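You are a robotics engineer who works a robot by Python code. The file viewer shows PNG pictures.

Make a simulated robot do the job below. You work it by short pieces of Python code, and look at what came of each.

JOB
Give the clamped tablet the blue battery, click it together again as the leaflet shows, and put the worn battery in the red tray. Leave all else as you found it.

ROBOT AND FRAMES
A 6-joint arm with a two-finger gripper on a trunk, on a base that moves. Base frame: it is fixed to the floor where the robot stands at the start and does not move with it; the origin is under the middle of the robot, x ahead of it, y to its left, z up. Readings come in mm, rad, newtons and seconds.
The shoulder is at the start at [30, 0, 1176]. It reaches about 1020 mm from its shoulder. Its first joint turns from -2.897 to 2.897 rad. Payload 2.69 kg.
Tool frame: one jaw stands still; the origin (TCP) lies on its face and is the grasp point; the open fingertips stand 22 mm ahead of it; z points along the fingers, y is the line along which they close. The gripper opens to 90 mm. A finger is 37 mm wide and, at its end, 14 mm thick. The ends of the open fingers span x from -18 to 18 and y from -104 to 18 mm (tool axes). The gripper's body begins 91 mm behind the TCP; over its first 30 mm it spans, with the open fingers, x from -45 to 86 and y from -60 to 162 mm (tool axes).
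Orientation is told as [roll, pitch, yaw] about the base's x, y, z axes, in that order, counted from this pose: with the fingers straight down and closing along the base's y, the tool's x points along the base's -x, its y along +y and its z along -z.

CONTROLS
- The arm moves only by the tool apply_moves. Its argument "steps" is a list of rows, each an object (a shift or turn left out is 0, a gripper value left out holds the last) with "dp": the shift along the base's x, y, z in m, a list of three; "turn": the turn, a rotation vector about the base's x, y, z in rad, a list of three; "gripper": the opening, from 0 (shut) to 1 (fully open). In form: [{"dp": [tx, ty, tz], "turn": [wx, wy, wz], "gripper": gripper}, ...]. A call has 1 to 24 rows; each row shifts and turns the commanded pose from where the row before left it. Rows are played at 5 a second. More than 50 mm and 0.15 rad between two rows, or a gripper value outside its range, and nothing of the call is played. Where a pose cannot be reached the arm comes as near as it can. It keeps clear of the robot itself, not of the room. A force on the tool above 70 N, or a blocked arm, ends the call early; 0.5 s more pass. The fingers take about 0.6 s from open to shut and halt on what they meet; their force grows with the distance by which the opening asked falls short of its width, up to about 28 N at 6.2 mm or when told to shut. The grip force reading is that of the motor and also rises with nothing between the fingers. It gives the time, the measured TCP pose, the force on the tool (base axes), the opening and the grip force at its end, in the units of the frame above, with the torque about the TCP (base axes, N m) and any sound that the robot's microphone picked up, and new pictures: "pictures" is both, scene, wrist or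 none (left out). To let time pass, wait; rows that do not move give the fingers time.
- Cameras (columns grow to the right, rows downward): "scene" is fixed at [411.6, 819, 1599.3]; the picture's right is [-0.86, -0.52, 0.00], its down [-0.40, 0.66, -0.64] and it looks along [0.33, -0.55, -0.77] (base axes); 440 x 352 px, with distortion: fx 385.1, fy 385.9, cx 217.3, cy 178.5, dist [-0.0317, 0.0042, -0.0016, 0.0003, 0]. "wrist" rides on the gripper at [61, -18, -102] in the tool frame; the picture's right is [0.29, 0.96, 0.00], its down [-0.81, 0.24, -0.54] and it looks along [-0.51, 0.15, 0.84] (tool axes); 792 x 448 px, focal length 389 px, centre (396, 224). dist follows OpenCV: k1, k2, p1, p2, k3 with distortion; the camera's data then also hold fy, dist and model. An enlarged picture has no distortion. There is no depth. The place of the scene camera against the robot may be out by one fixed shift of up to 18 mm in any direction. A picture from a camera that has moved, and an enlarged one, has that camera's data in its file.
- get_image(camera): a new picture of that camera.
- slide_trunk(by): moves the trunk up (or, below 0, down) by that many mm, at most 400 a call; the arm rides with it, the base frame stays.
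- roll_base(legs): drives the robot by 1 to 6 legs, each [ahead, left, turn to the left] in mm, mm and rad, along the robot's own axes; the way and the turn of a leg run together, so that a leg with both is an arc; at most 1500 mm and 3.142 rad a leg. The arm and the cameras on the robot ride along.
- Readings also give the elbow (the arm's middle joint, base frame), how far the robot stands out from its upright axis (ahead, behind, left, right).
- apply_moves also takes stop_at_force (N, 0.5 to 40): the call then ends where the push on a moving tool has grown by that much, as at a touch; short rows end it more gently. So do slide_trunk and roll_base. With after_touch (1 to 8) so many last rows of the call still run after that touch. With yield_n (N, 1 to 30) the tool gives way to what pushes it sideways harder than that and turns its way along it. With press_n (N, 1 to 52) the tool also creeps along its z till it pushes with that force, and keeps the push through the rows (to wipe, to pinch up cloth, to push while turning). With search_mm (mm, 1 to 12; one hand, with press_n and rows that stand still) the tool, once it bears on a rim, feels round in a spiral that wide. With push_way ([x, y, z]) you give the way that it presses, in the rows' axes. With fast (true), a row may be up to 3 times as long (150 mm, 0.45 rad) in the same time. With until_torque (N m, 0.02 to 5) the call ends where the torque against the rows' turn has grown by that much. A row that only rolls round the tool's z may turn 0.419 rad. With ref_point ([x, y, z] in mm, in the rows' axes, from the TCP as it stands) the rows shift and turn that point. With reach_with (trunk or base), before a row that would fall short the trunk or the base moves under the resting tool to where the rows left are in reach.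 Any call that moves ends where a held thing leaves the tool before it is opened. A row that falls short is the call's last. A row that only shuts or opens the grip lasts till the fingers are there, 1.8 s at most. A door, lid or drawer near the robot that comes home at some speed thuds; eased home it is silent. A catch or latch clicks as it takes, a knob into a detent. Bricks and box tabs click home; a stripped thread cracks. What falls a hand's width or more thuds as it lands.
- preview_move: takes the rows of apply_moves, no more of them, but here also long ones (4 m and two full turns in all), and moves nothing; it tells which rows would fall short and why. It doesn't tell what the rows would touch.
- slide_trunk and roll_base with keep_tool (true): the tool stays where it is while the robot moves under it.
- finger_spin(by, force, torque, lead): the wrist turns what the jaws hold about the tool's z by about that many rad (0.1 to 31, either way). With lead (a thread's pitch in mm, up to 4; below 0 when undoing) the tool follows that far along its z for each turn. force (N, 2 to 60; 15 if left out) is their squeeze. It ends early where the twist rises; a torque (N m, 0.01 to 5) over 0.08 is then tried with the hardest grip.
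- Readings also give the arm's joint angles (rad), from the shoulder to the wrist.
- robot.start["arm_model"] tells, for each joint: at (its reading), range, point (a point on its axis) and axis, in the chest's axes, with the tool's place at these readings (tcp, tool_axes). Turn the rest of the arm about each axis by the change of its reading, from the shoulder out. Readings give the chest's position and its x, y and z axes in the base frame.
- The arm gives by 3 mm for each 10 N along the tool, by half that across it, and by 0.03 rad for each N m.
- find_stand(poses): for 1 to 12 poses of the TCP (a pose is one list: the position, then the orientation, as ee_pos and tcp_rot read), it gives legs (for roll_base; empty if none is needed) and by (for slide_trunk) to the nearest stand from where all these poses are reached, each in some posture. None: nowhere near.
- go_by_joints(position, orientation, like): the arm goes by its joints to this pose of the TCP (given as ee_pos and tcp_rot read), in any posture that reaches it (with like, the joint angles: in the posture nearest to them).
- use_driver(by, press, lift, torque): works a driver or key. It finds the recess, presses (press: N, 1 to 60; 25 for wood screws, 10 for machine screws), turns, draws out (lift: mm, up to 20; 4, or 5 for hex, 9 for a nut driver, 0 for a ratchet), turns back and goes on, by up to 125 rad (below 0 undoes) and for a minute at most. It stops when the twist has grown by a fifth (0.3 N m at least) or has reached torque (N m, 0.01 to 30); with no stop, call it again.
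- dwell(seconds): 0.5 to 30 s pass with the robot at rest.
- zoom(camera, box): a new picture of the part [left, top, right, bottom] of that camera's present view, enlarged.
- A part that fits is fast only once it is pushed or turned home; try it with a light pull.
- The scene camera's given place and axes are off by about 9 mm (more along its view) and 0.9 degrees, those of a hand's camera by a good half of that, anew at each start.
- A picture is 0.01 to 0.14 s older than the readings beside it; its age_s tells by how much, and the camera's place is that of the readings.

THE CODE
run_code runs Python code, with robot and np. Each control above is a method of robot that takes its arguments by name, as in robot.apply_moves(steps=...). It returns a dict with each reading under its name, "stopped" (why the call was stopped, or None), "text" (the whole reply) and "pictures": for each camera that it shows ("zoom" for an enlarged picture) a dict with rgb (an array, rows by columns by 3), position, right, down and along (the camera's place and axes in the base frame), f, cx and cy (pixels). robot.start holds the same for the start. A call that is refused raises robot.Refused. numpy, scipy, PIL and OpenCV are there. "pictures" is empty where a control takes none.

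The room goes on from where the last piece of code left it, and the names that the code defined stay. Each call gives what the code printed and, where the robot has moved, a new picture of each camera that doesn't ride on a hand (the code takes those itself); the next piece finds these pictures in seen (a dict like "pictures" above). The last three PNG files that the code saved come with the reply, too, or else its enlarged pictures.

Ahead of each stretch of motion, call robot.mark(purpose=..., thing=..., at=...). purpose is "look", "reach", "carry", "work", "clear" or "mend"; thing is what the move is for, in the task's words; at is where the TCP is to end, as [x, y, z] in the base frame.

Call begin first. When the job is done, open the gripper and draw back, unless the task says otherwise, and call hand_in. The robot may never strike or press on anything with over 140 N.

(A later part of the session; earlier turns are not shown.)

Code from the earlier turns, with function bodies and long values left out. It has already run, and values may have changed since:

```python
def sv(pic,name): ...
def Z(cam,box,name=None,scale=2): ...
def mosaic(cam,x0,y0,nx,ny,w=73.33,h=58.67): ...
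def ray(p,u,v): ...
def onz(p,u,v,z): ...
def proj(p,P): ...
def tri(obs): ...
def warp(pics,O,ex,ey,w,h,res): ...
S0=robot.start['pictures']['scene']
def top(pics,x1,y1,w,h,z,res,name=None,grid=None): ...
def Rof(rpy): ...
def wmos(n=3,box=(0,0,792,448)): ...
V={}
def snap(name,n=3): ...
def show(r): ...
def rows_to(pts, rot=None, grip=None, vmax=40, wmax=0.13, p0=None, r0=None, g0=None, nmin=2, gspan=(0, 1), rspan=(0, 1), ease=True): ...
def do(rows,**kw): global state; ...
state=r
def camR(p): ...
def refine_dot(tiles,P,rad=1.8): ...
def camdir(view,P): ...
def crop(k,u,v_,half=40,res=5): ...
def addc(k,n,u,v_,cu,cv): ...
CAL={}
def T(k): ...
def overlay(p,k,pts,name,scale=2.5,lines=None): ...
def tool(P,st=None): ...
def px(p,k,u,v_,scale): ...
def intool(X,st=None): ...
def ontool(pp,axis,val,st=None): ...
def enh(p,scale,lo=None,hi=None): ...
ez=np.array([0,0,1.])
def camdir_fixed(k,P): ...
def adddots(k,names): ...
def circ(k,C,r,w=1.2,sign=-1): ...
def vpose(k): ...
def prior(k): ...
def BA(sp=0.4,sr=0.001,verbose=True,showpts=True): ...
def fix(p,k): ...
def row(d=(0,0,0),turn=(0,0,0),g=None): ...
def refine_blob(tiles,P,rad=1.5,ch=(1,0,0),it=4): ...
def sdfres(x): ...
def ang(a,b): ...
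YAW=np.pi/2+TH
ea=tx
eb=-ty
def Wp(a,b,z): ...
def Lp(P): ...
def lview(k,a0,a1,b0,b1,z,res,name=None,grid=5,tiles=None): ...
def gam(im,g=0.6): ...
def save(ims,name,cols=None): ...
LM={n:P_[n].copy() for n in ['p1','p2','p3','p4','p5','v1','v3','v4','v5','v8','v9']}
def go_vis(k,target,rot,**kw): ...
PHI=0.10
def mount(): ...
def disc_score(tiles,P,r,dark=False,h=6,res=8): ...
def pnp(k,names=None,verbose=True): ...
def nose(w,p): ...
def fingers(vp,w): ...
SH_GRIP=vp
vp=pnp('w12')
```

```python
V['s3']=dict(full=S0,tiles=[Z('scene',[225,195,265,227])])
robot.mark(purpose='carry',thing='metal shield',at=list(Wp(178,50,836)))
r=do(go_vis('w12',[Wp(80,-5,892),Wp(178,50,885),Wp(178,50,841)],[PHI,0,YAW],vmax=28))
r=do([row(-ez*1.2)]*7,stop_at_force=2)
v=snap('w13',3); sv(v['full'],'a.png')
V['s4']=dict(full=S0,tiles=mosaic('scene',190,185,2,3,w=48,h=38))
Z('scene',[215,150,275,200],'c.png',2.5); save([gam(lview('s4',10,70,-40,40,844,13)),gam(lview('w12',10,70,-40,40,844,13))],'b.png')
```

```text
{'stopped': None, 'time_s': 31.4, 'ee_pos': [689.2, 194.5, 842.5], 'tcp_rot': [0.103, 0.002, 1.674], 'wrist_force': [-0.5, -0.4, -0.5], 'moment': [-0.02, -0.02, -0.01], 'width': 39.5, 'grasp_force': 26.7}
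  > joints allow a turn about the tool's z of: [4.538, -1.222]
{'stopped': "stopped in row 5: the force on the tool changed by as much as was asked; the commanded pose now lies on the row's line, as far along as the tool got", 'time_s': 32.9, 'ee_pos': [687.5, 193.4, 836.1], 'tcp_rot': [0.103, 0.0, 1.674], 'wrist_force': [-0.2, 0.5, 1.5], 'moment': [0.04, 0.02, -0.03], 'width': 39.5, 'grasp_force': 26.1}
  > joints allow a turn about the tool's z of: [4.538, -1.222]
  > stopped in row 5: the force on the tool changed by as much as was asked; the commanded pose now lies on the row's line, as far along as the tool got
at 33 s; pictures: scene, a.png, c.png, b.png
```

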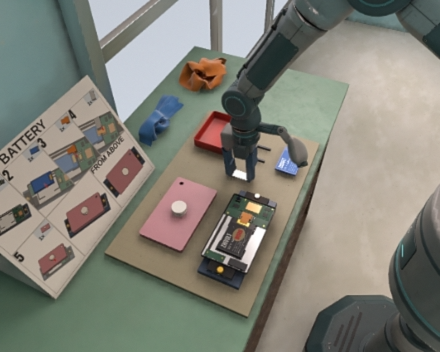

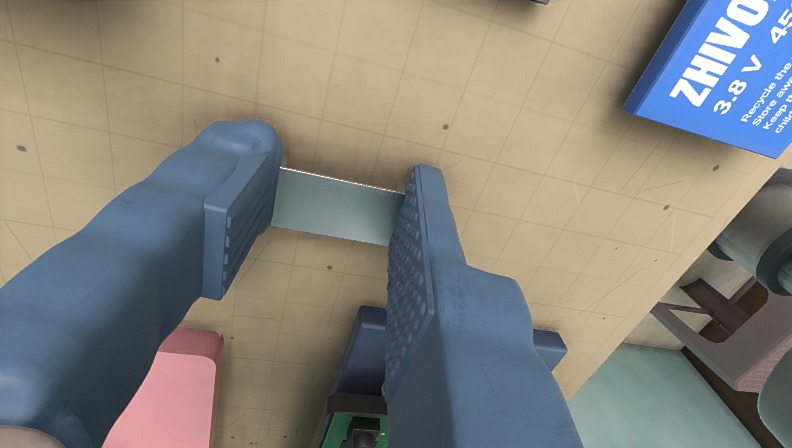

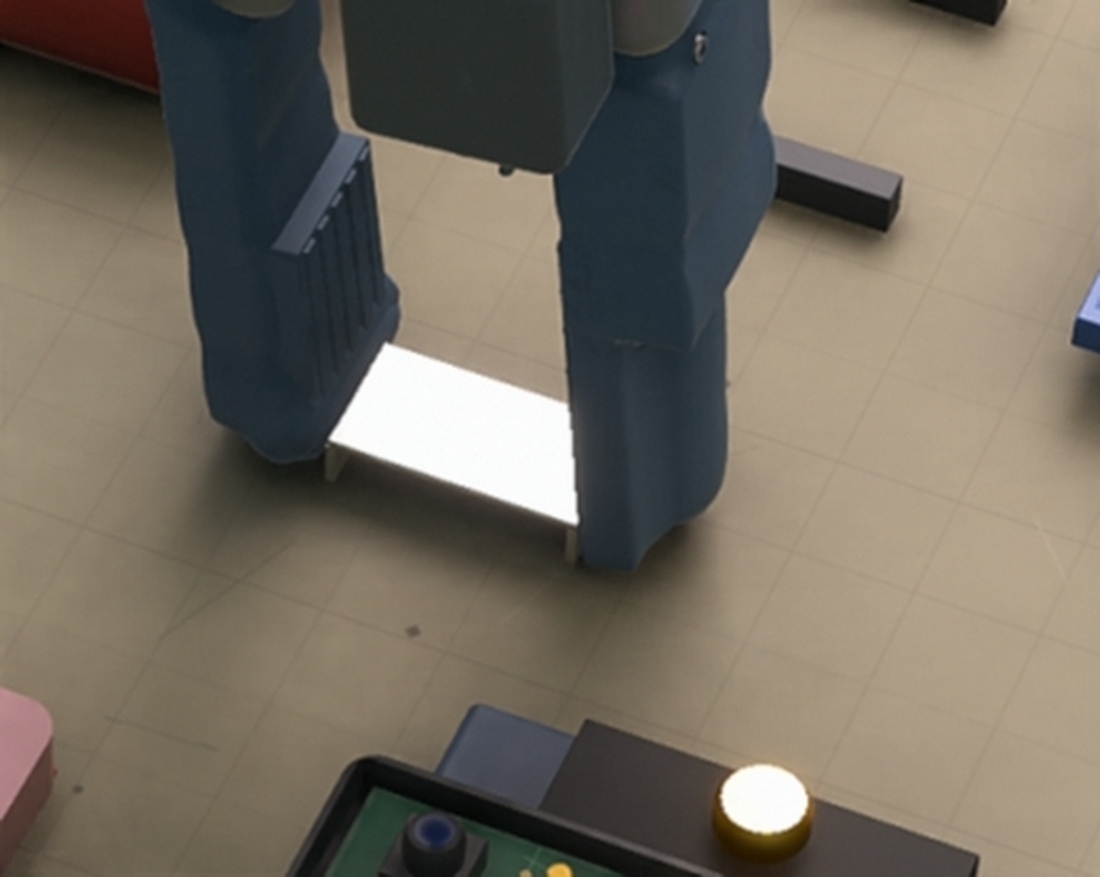

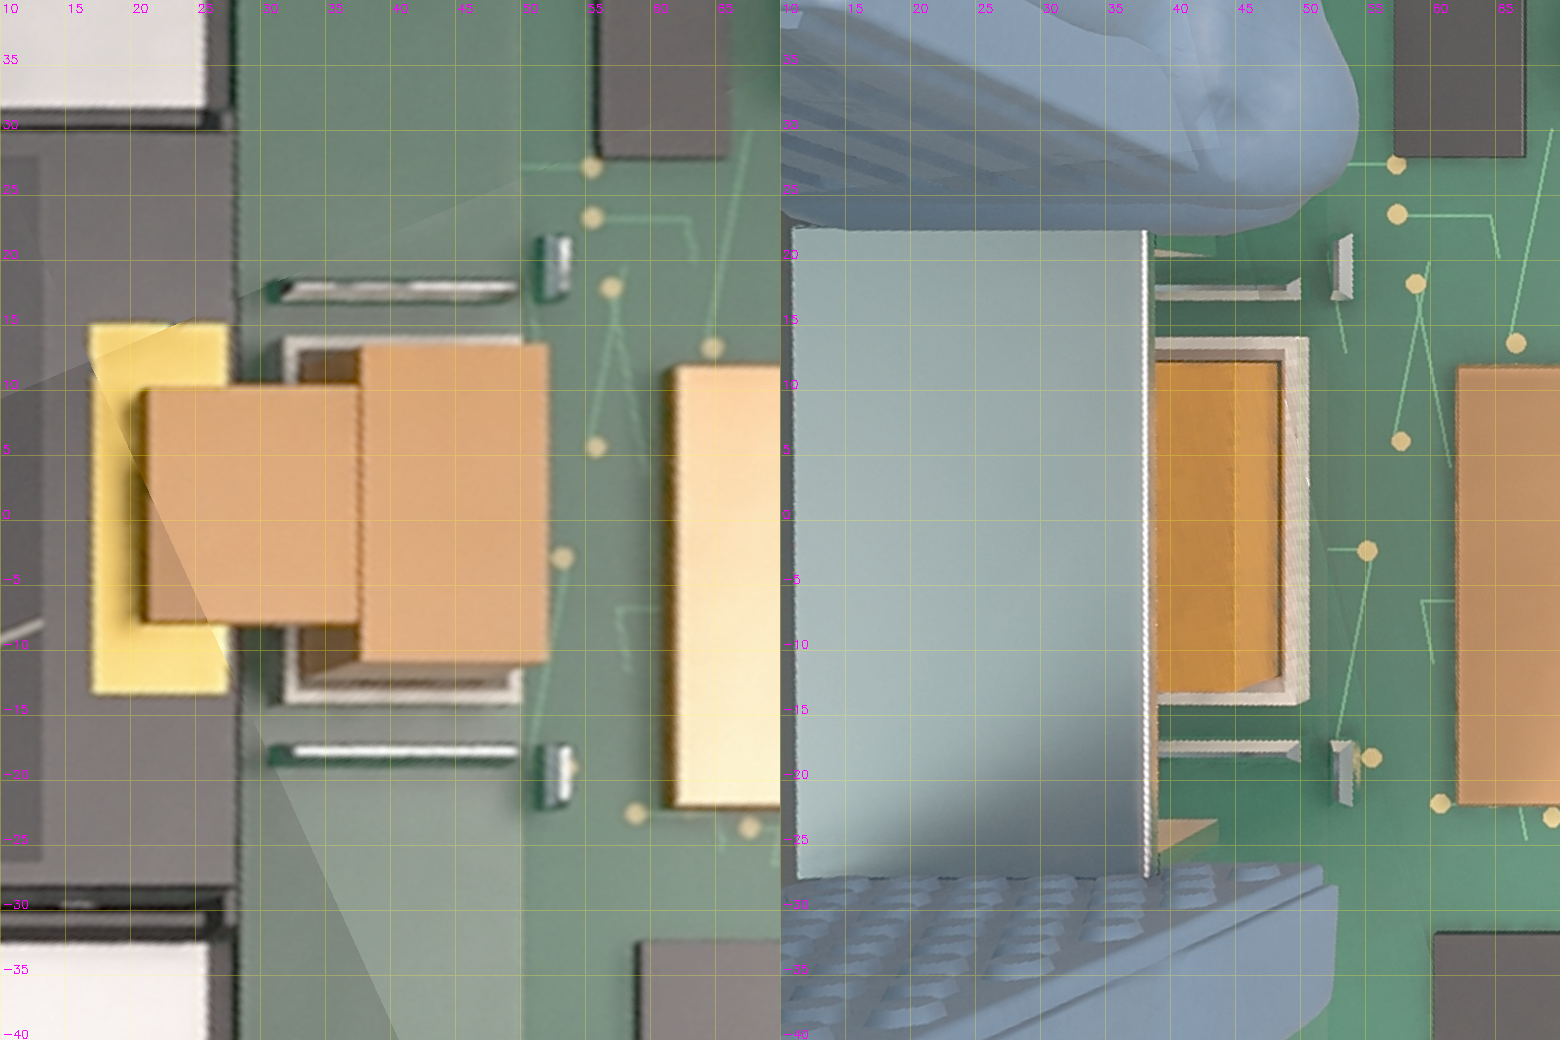

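```python
for n in ['d9','d11','d12','d13','d16','d17','d19','d21','d7','d3','d4','d14','d18','d1','d2']: LM[n]=CAL['pts'][n].copy()
vp=pnp('w13'); SH_PARK=vp
robot.mark(purpose='clear',thing='metal shield',at=list(vp['ee_pos']-eb*1.5+ez*12))
rel=[row(g=43),row(g=46),row(-eb*1.0+ez*1.5),row(-eb*0.5+ez*10.5)]
r=do(rel)
PH2=0.17
robot.mark(purpose='reach',thing='orange plug',at=list(Wp(46,-11,870)))
p0=vp['ee_pos']-eb*1.5+ez*12
r=do(rows_to([Wp(170,45,892),Wp(46,-11,892),Wp(46,-11,871)],rot=[PH2,0,YAW],p0=p0,r0=vp['tcp_rot'],grip=30,vmax=26))
v=snap('w14',4); vp=pnp('w14'); fingers(vp,state['width']);fingers(vp,22.5)
lview('w14',10,70,-40,40,850.2,12,'b.png');Z('scene',[225,190,275,230],'c.png',2.5);
```

```text
w13 9 ['v3', 'd11', 'd12', 'd13', 'd16', 'd17', 'd19', 'd21', 'd3'] rms 0.158 dev [ 0.22 -0.61 -0.36 -0.19  0.02  0.19] 
  TCP local [179.75  50.36 836.2 ] rot [103.05  -0.05  -0.04] read [179.25  50.04 836.1 ]
{'stopped': None, 'time_s': 34.3, 'ee_pos': [687.0, 194.1, 848.2], 'tcp_rot': [0.105, 0.0, 1.674], 'wrist_force': [0.6, 0.9, -0.6], 'moment': [-0.04, -0.01, 0.02], 'width': 45.8, 'grasp_force': 0.1}
  > joints allow a turn about the tool's z of: [4.538, -1.222]
{'stopped': None, 'time_s': 36.9, 'ee_pos': [613.8, 320.5, 870.3], 'tcp_rot': [0.174, -0.001, 1.674], 'wrist_force': [0.9, -0.7, -0.2], 'moment': [-0.02, 0.0, -0.01], 'width': 29.5, 'grasp_force': 0.0}
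  > joints allow a turn about the tool's z of: [4.363, -1.396]
w14 16 ['p1', 'p2', 'p4', 'p5', 'v3', 'v4', 'v5', 'v8', 'v9', 'v11', 'v12', 'v13', 'v14', 'v15', 'd3', 'd4'] rms 0.125 dev [ 0.23  0.64 -0.56  0.19  1.49  0.69] 
  TCP local [ 44.3  -10.23 871.13] rot [175.54  -1.27   0.47] read [ 45.25 -10.2  870.3 ]
  fixed tip  [ 27.27 -14.14 852.54] [ 58.77 -14.13 852.5 ] nose c [ 43.26  26.56 856.15] ridge [ 43.26  18.94 857.17]
  fixed tip  [ 27.27 -14.14 852.54] [ 58.77 -14.13 852.5 ] nose c [ 43.27  19.82 858.23] ridge [ 43.27  12.31 859.84]
at 37 s; pictures: scene, b.png, c.png
```

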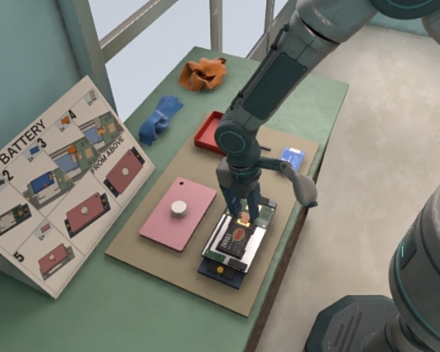

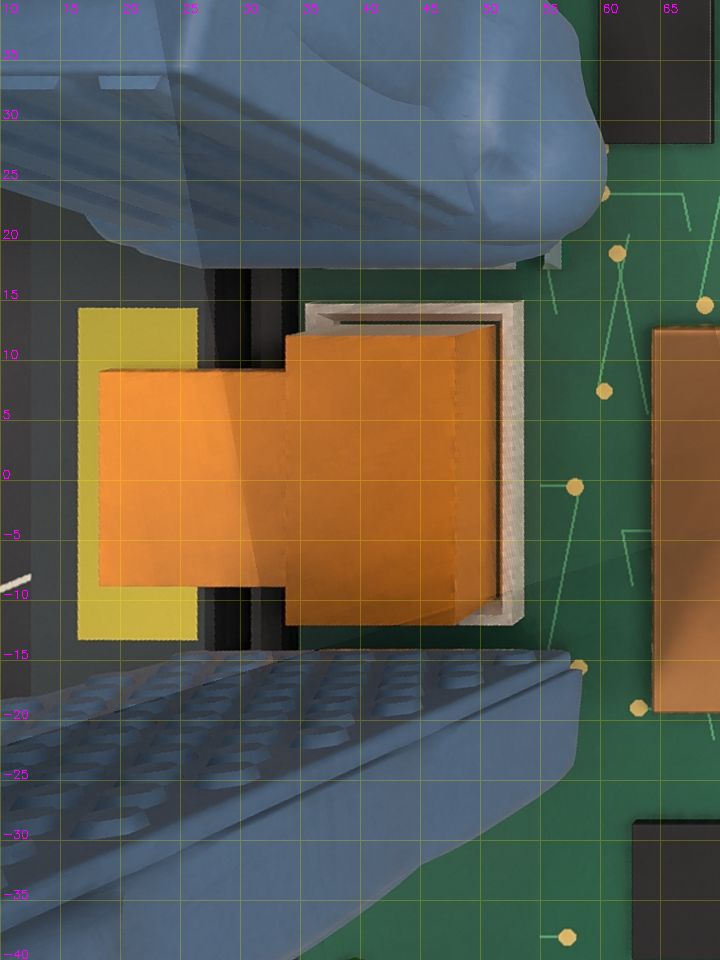

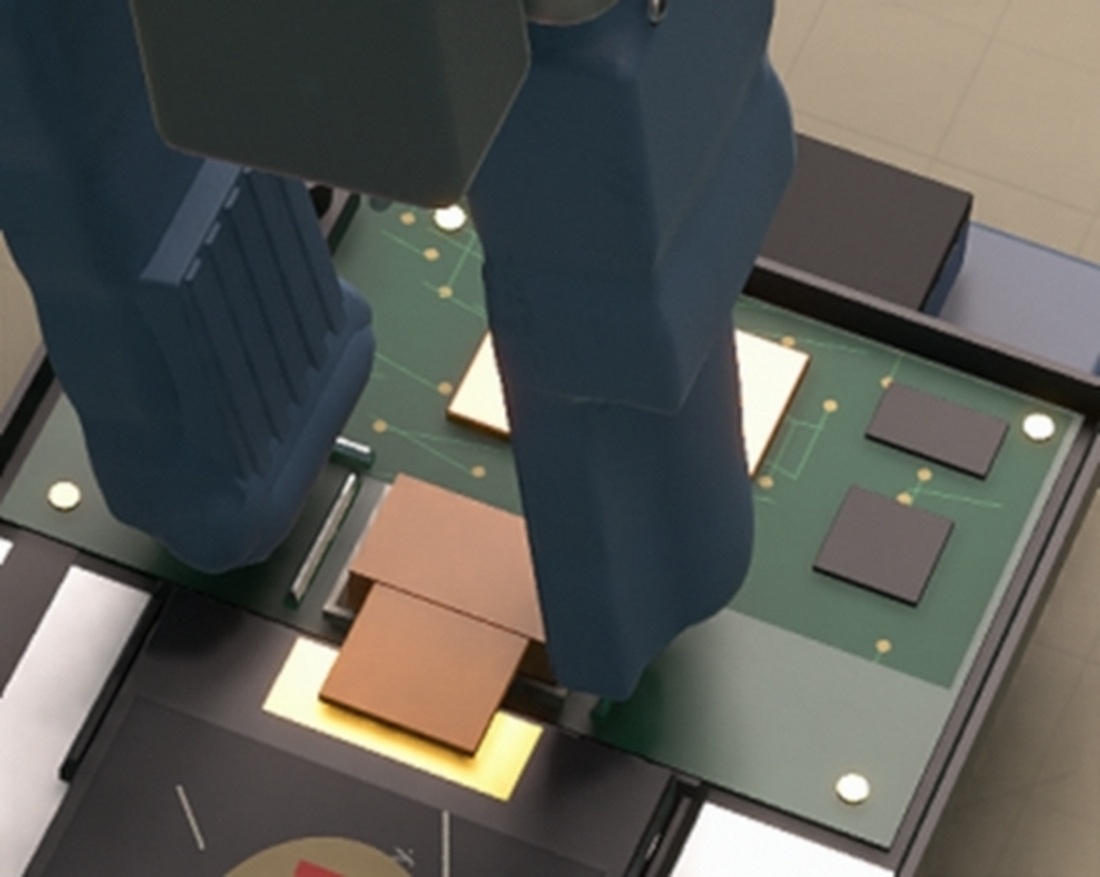

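```python
r=do([row(ea*1.2-ez*1.8,g=26.5),row(ea*1.0-ez*1.8),row(-ez*1.4),row(-ez*1.1),row(-ez*0.9)],stop_at_force=2.5)
v=snap('w15',3); vp=pnp('w15'); fingers(vp,state['width']);fingers(vp,23)
lview('w15',10,70,-40,40,850.2,10,'b.png');Z('scene',[230,198,265,226],'c.png',2);
```

```text
{'stopped': None, 'time_s': 38.2, 'ee_pos': [613.2, 319.5, 864.4], 'tcp_rot': [0.174, -0.001, 1.674], 'wrist_force': [0.4, 0.5, 0.7], 'moment': [0.0, 0.03, 0.0], 'width': 26.4, 'grasp_force': 0.0}
  > joints allow a turn about the tool's z of: [4.363, -1.396]
w15 15 ['p1', 'p2', 'p4', 'p5', 'v3', 'v4', 'v5', 'v8', 'v9', 'v12', 'v13', 'v14', 'v15', 'd3', 'd4'] rms 0.132 dev [ 0.17 -0.57 -0.02  0.1   2.14  1.33] 
  TCP local [ 46.09 -11.11 864.83] rot [176.12   0.19   0.45] read [ 46.18 -10.9  864.4 ]
  fixed tip  [ 29.1  -15.03 846.23] [ 60.6  -15.02 846.23] nose c [ 45.08  22.67 850.69] ridge [ 45.08  15.09 851.98]
  fixed tip  [ 29.1  -15.03 846.23] [ 60.6  -15.02 846.23] nose c [ 45.08  19.41 851.75] ridge [ 45.08  11.89 853.32]
at 38 s; pictures: scene, b.png, c.png
```

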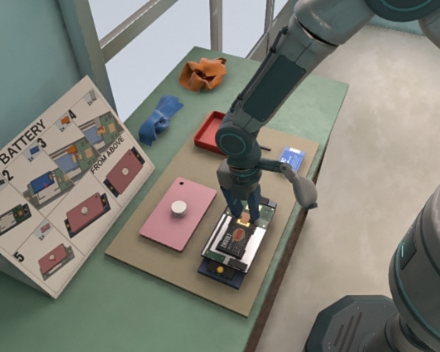

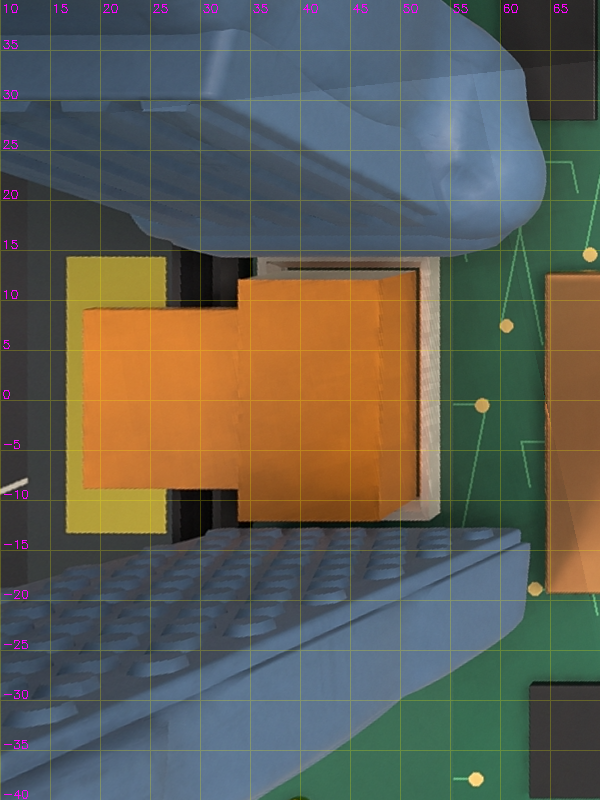

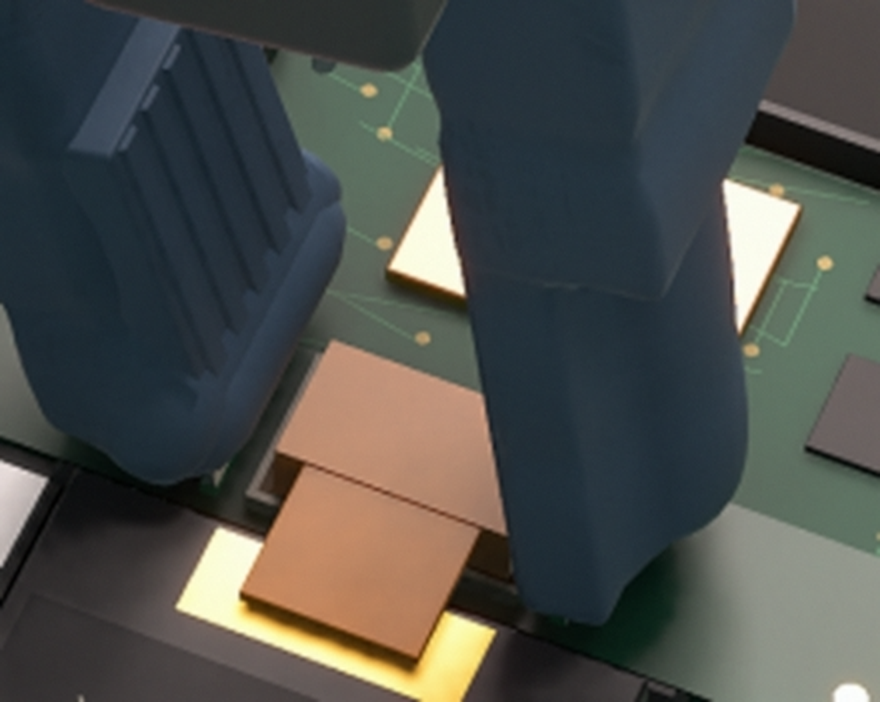

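```python
r=do([row(eb*1.3-ez*0.7),row(g=22),row(g=14),row(),row()])
v=snap('w16',3); vp=pnp('w16'); fingers(vp,state['width'])
lview('w16',10,70,-40,40,850.2,10,'b.png');Z('scene',[230,198,265,226],'c.png',2);
```

```text
{'stopped': None, 'time_s': 40.2, 'ee_pos': [613.6, 319.4, 864.7], 'tcp_rot': [0.174, -0.001, 1.675], 'wrist_force': [-2.0, 0.0, 4.1], 'moment': [0.04, -0.03, 0.04], 'width': 13.5, 'grasp_force': 0.1}
  > mean force: [-2.03, -0.08, 3.38]
  > joints allow a turn about the tool's z of: [4.363, -1.396]
w16 18 ['p1', 'p2', 'p3', 'p4', 'p5', 'v1', 'v3', 'v4', 'v5', 'v8', 'v9', 'v10', 'v11', 'v13', 'v14', 'v15', 'd3', 'd4'] rms 0.118 dev [ 0.43  0.18 -0.79  0.41 -0.04  0.45] 
  TCP local [ 46.3  -10.57 865.06] rot [172.39  -0.31   1.16] read [ 46.32 -10.51 864.7 ]
  fixed tip  [ 29.3  -14.44 846.45] [ 60.8  -14.4  846.44] nose c [ 45.27  11.12 855.66] ridge [ 45.28   3.8  857.99]
at 40 s; pictures: scene, b.png, c.png
```

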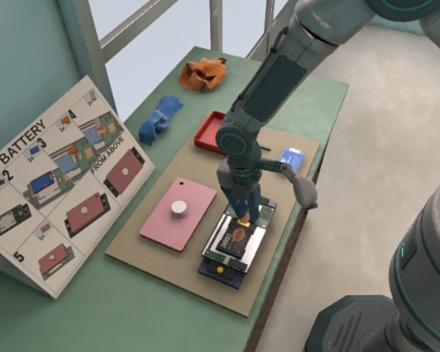

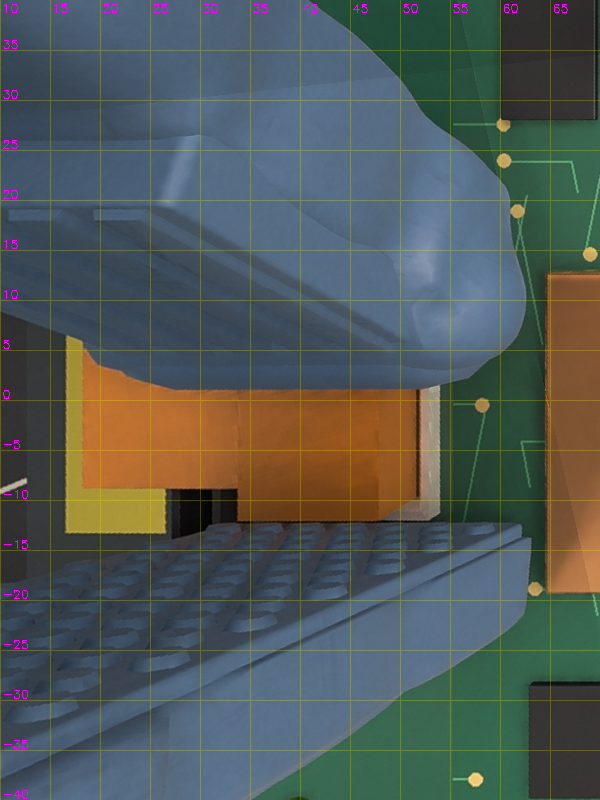

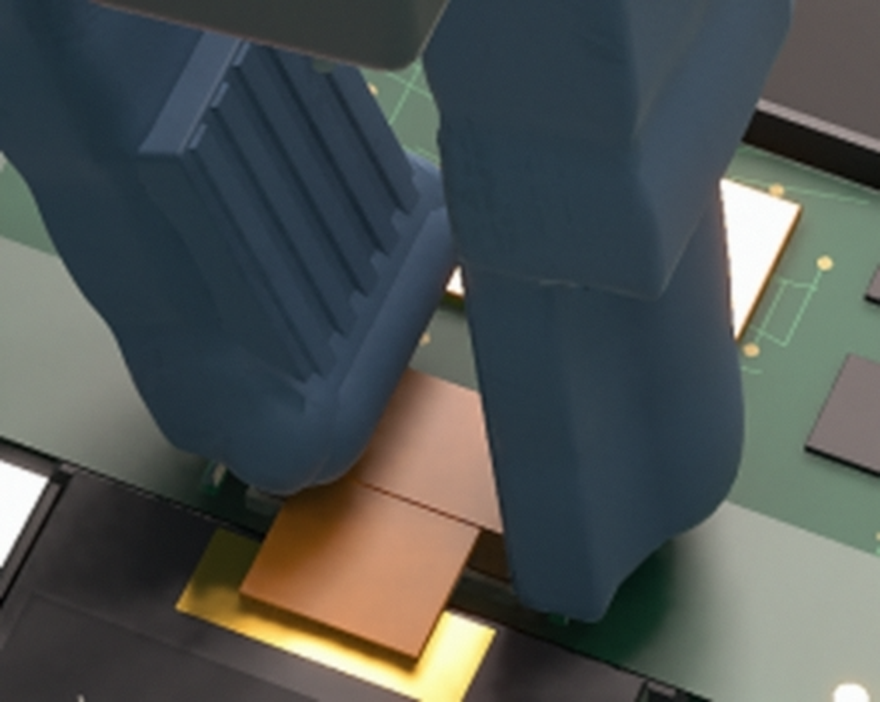

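```python
zs16=Z('scene',[234,203,254,219]); zw16=Z('wrist',[250,110,400,260])
robot.mark(purpose='mend',thing='orange plug',at=list(Wp(46,-9.5,863)))
r=do([row(g=26.5),row(eb*0.2-ez*0.7,-ea*0.02),row(eb*0.2-ez*0.7),row(),row(),row()])
v=snap('w17',3); vp=pnp('w17'); fingers(vp,state['width']);fingers(vp,23)
lview('w17',10,70,-40,40,850.2,10,'b.png');zs17=Z('scene',[230,198,265,226],'c.png',2)
save([enh(zs16,2,15,120)[:700],enh(zw16,2,20,170)[100:800,400:1200]],'a.png')
```

```text
{'stopped': None, 'time_s': 42.6, 'ee_pos': [615.5, 318.3, 864.4], 'tcp_rot': [0.189, -0.002, 1.676], 'wrist_force': [-1.2, 2.7, 6.7], 'moment': [0.05, -0.14, 0.05], 'width': 25.4, 'grasp_force': 0.1}
  > mean force: [-1.56, 1.79, 6.87]
  > joints allow a turn about the tool's z of: [4.363, -1.396]
  > heard: pop
w17 15 ['p1', 'p2', 'p4', 'p5', 'v3', 'v4', 'v5', 'v8', 'v9', 'v12', 'v13', 'v14', 'v15', 'd3', 'd4'] rms 0.136 dev [0.22 0.78 0.15 0.67 0.69 0.64] 
  TCP local [ 46.43  -9.36 864.83] rot [189.87  -0.58   2.48] read [ 47.61  -8.73 864.4 ]
  fixed tip  [ 29.43 -13.58 846.29] [ 60.93 -13.5  846.27] nose c [ 45.34  23.26 850.53] ridge [ 45.36  15.71 852.01]
  fixed tip  [ 29.43 -13.58 846.29] [ 60.93 -13.5  846.27] nose c [ 45.34  20.97 851.32] ridge [ 45.36  13.47 853.  ]
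at 43 s; pictures: scene, b.png, c.png, a.png
```

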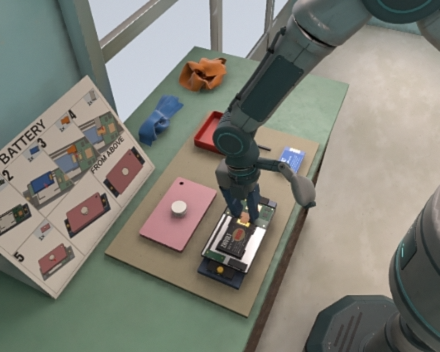

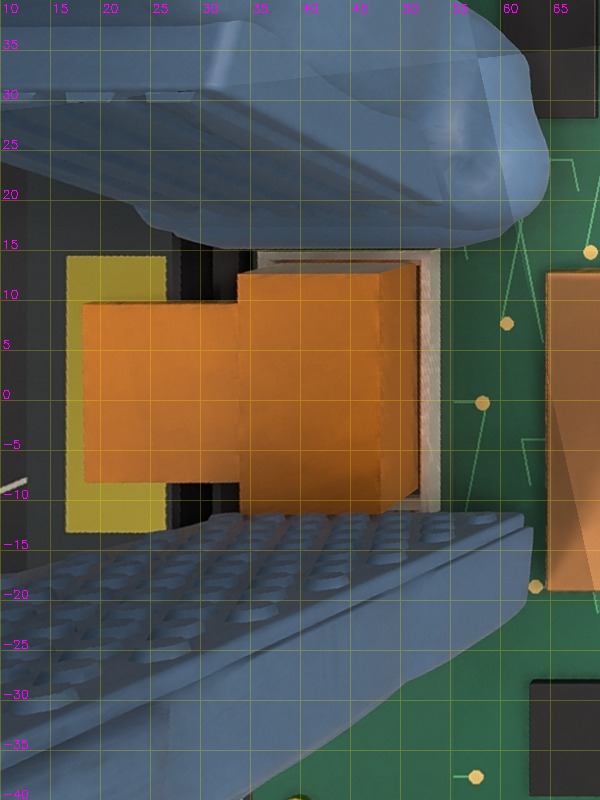

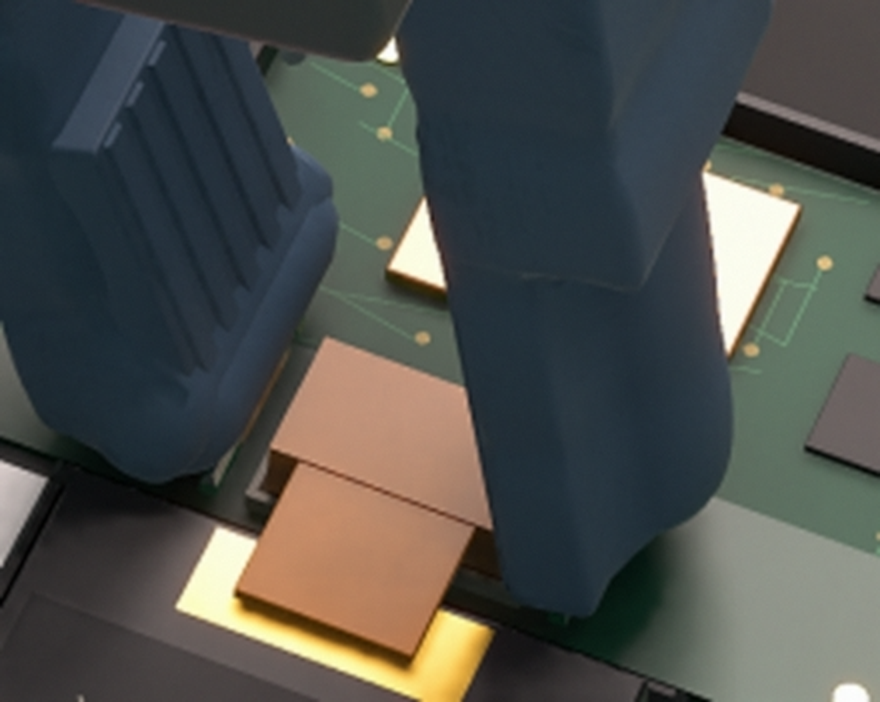

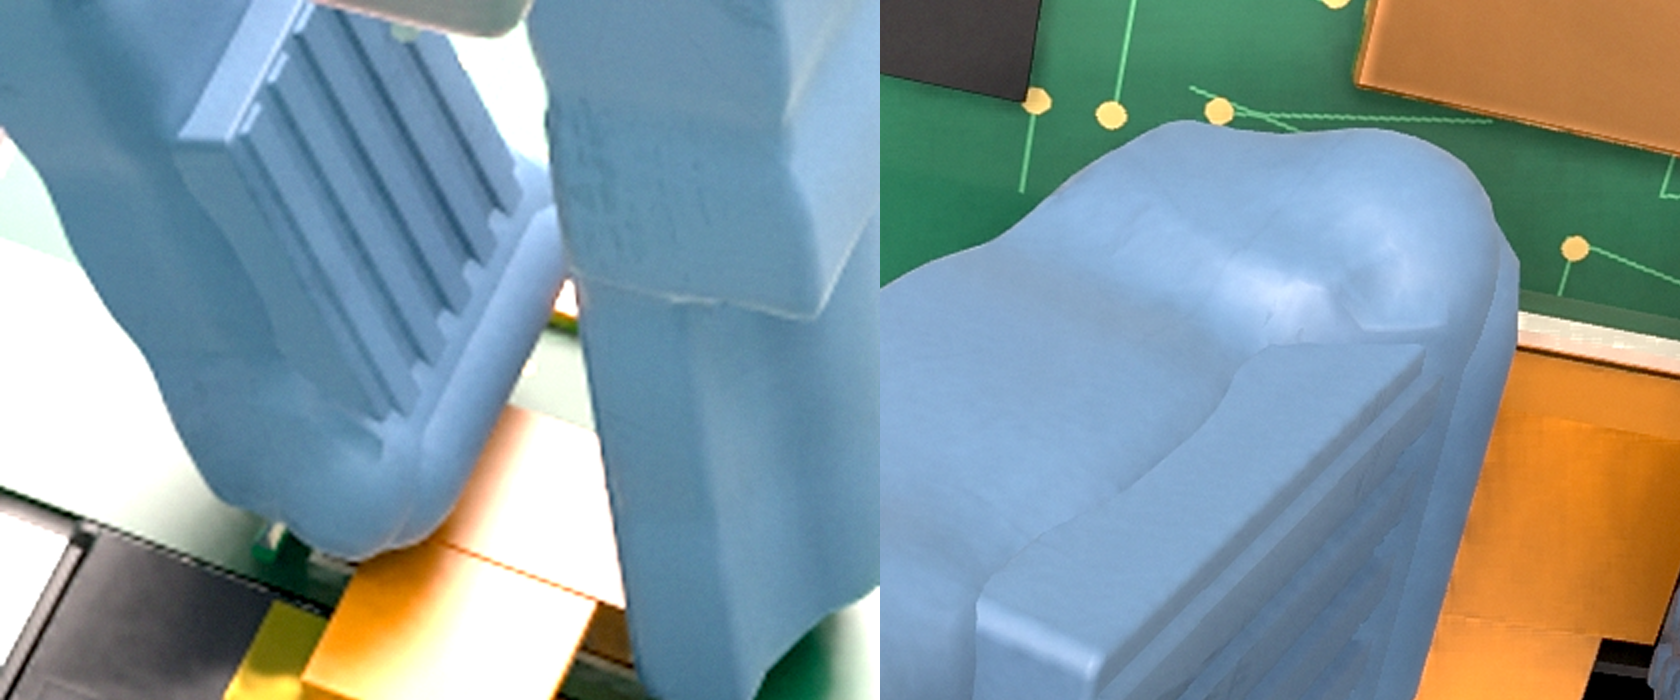

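```python
def line_bz(p,k,u,v_,sc):
    o,d=ray(*px(p,k,u,v_,sc)); o=Lp(o); return o[1:],np.array([d@eb,d[2]])
def isect(l1,l2):
    t=np.linalg.solve(np.stack([l1[1],-l2[1]],1),l2[0]-l1[0]); return l1[0]+t[0]*l1[1],np.degrees(np.arctan2(l1[1][0],-l1[1][1])),np.degrees(np.arctan2(l2[1][0],-l2[1][1]))
ims=[gam(lview('s4',20,70,-5,25,855,15,tiles=[zs16])),gam(lview('w16',20,70,-5,25,855,15)),gam(lview('s4',20,70,5,35,850,15,tiles=[zs17])),gam(lview('w17',20,70,5,35,850,15))]
save(ims,'a.png',2)
for k in ['s4','w16','w17','w14','w9']: print(k,Lp(fix(V[k]['full'],k)['position']))
save([gam(lview(k,28,60,8,26,844.5,24)) for k in ['s4','w12','w8','w9']],'b.png',2)
```

```text
s4 [-463.18 -165.88 1601.11]
w16 [109.33  27.5  960.22]
w17 [109.43  30.46 959.29]
w14 [107.45  28.11 966.11]
w9 [109.7   10.19 967.64]
at 43 s; pictures: a.png, b.png
```

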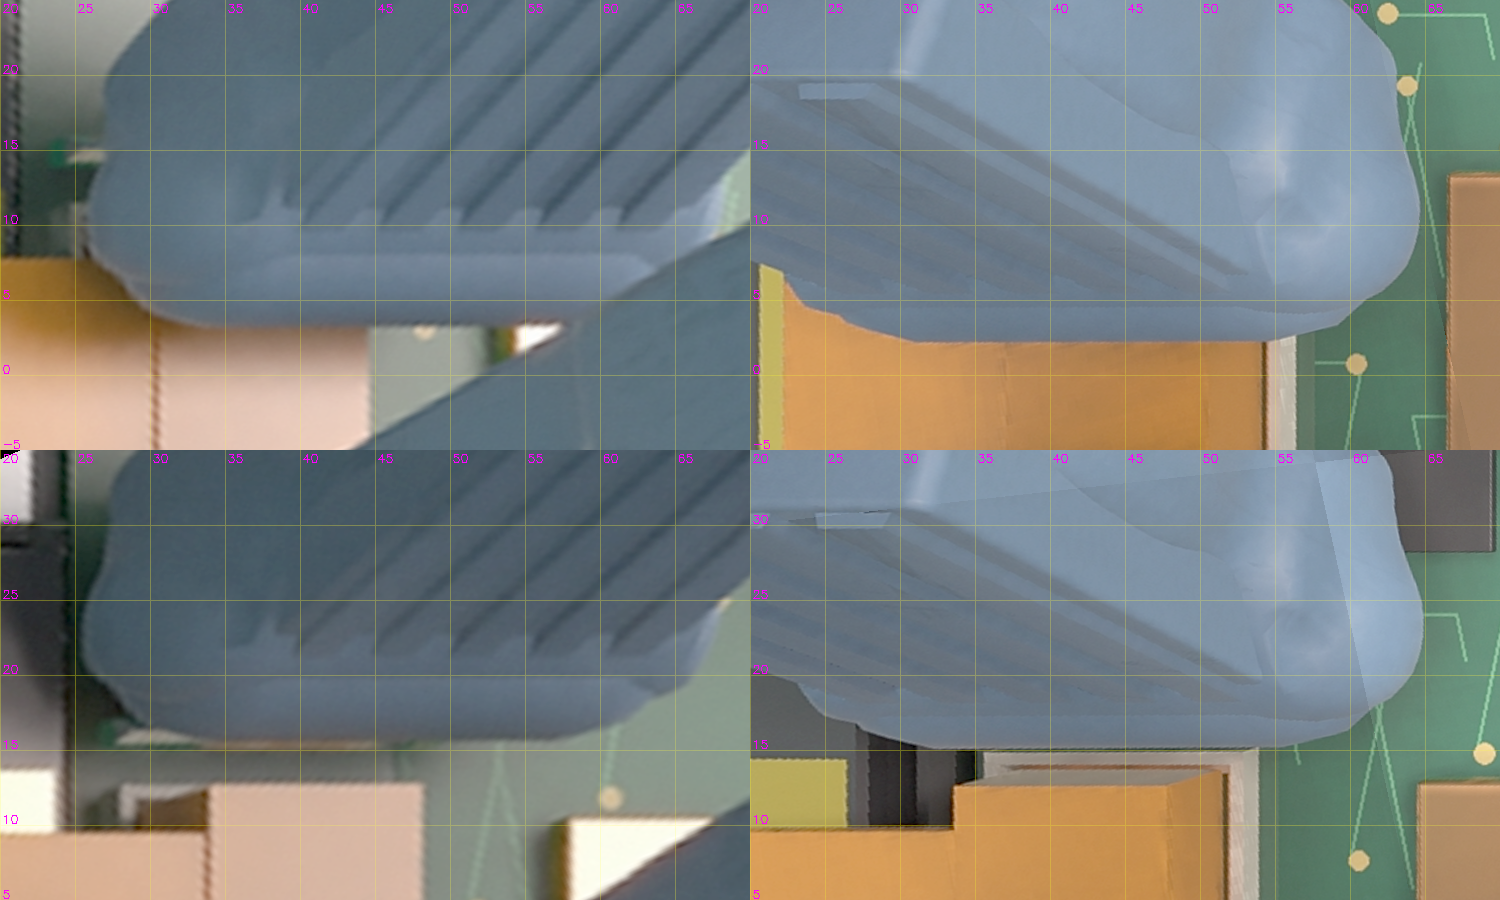

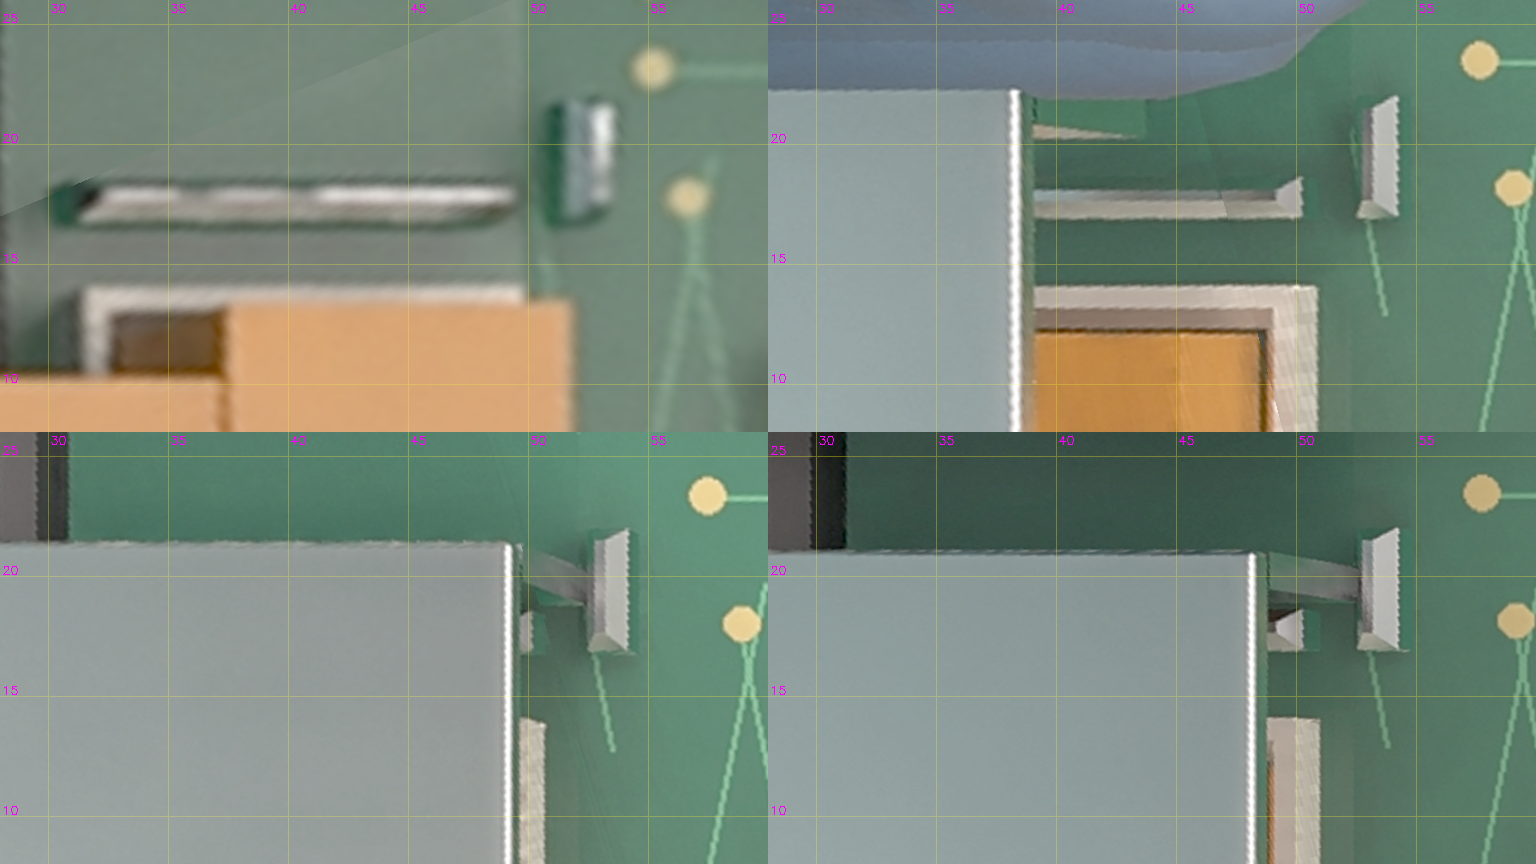

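```python
r=do([row(-eb*0.4,g=20.5),row(),row(),row()])
v=snap('w18',3); vp=pnp('w18'); fingers(vp,state['width'])
lview('w18',10,70,-40,40,850.2,10,'b.png');zs18=Z('scene',[230,198,265,226],'c.png',2)
```

```text
{'stopped': None, 'time_s': 43.9, 'ee_pos': [615.0, 318.2, 864.4], 'tcp_rot': [0.184, -0.002, 1.677], 'wrist_force': [-0.8, 0.9, 7.0], 'moment': [0.08, -0.16, 0.02], 'width': 21.0, 'grasp_force': 0.5}
  > mean force: [-0.05, 0.37, 6.66]
  > joints allow a turn about the tool's z of: [4.363, -1.396]
  > heard: snap
w18 15 ['p1', 'p2', 'p4', 'p5', 'v3', 'v4', 'v5', 'v8', 'v9', 'v12', 'v13', 'v14', 'v15', 'd3', 'd4'] rms 0.13 dev [ 0.01  0.77 -0.36  0.25  1.15  1.25] 
  TCP local [ 46.44  -9.89 864.76] rot [184.91  -0.68   2.77] read [ 47.66  -9.24 864.4 ]
  fixed tip  [ 29.44 -14.02 846.2 ] [ 60.94 -13.93 846.18] nose c [ 45.35  18.62 852.1 ] ridge [ 45.38  11.15 853.91]
at 44 s; pictures: scene, b.png, c.png
```

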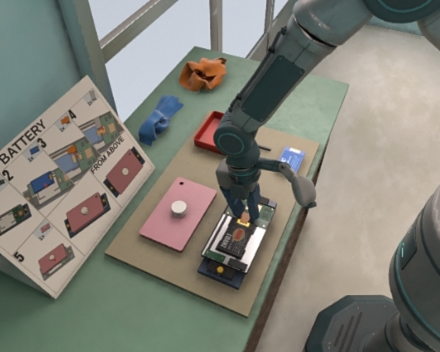

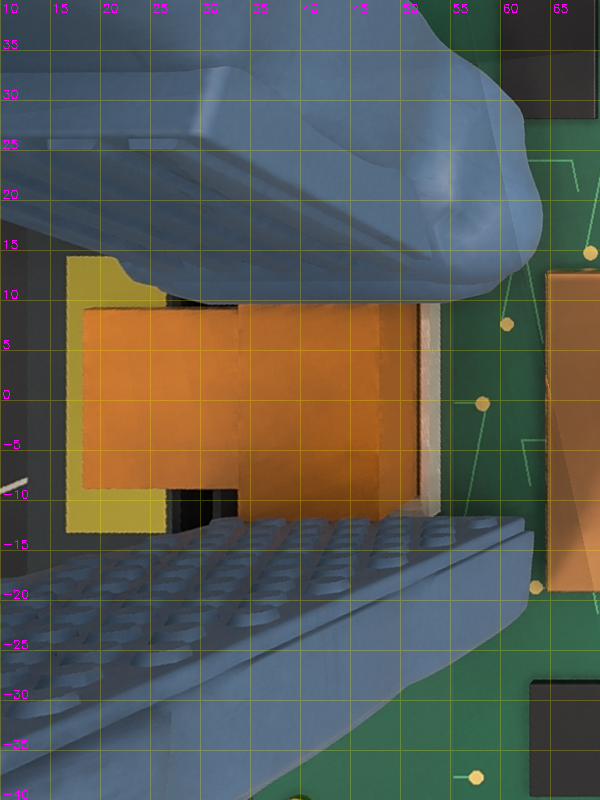

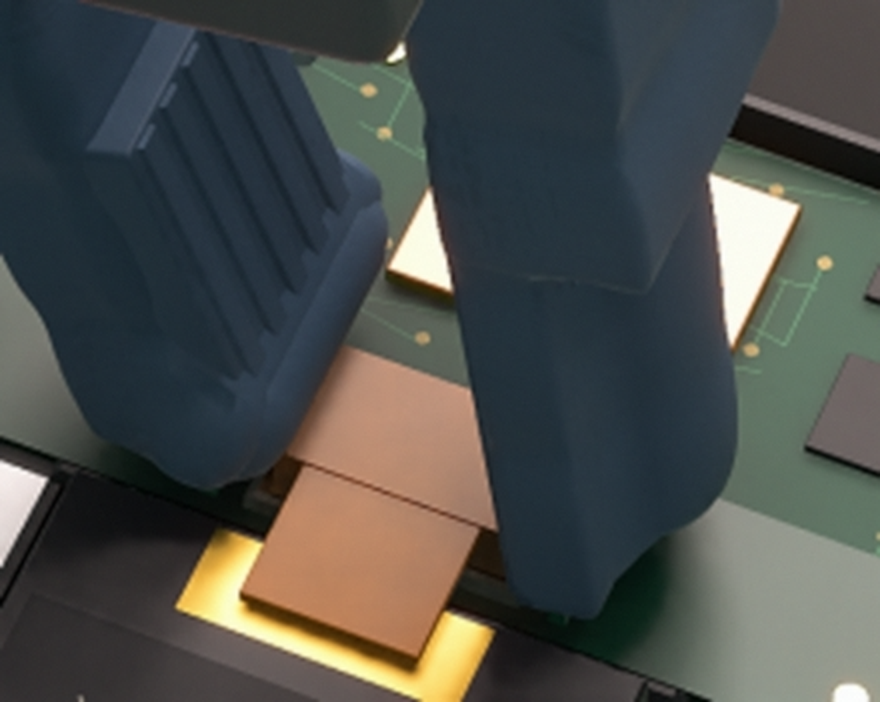

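```python
r=do([row(g=24),row(-ez*0.5-eb*0.1),row(),row(),row()])
v=snap('w19',3); vp=pnp('w19'); fingers(vp,state['width'])
zs19=Z('scene',[230,198,265,226],'c.png',2)
save([gam(lview('s4',20,70,-20,30,850.2,15,tiles=[zs19])),gam(lview('w19',20,70,-20,30,850.2,15))],'b.png')
```

```text
{'stopped': None, 'time_s': 45.8, 'ee_pos': [614.2, 320.0, 863.0], 'tcp_rot': [0.19, 0.004, 1.677], 'wrist_force': [-0.6, 0.8, 6.8], 'moment': [0.0, -0.15, -0.03], 'width': 23.6, 'grasp_force': 0.0}
  > mean force: [-0.79, -0.06, 6.58]
  > joints allow a turn about the tool's z of: [4.363, -1.396]
  > heard: pop
w19 15 ['p1', 'p2', 'p4', 'p5', 'v3', 'v4', 'v5', 'v8', 'v9', 'v12', 'v13', 'v14', 'v15', 'd3', 'd4'] rms 0.122 dev [-0.08  0.19 -0.93  0.53  0.65  0.72] 
  TCP local [ 46.27  -9.56 863.93] rot [190.2    5.95   3.25] read [ 45.79  -9.85 863.  ]
  fixed tip  [ 29.39 -13.79 845.28] [ 60.89 -13.69 845.47] nose c [ 45.25  21.34 850.21] ridge [ 45.26  13.83 851.84]
at 46 s; pictures: scene, c.png, b.png
```

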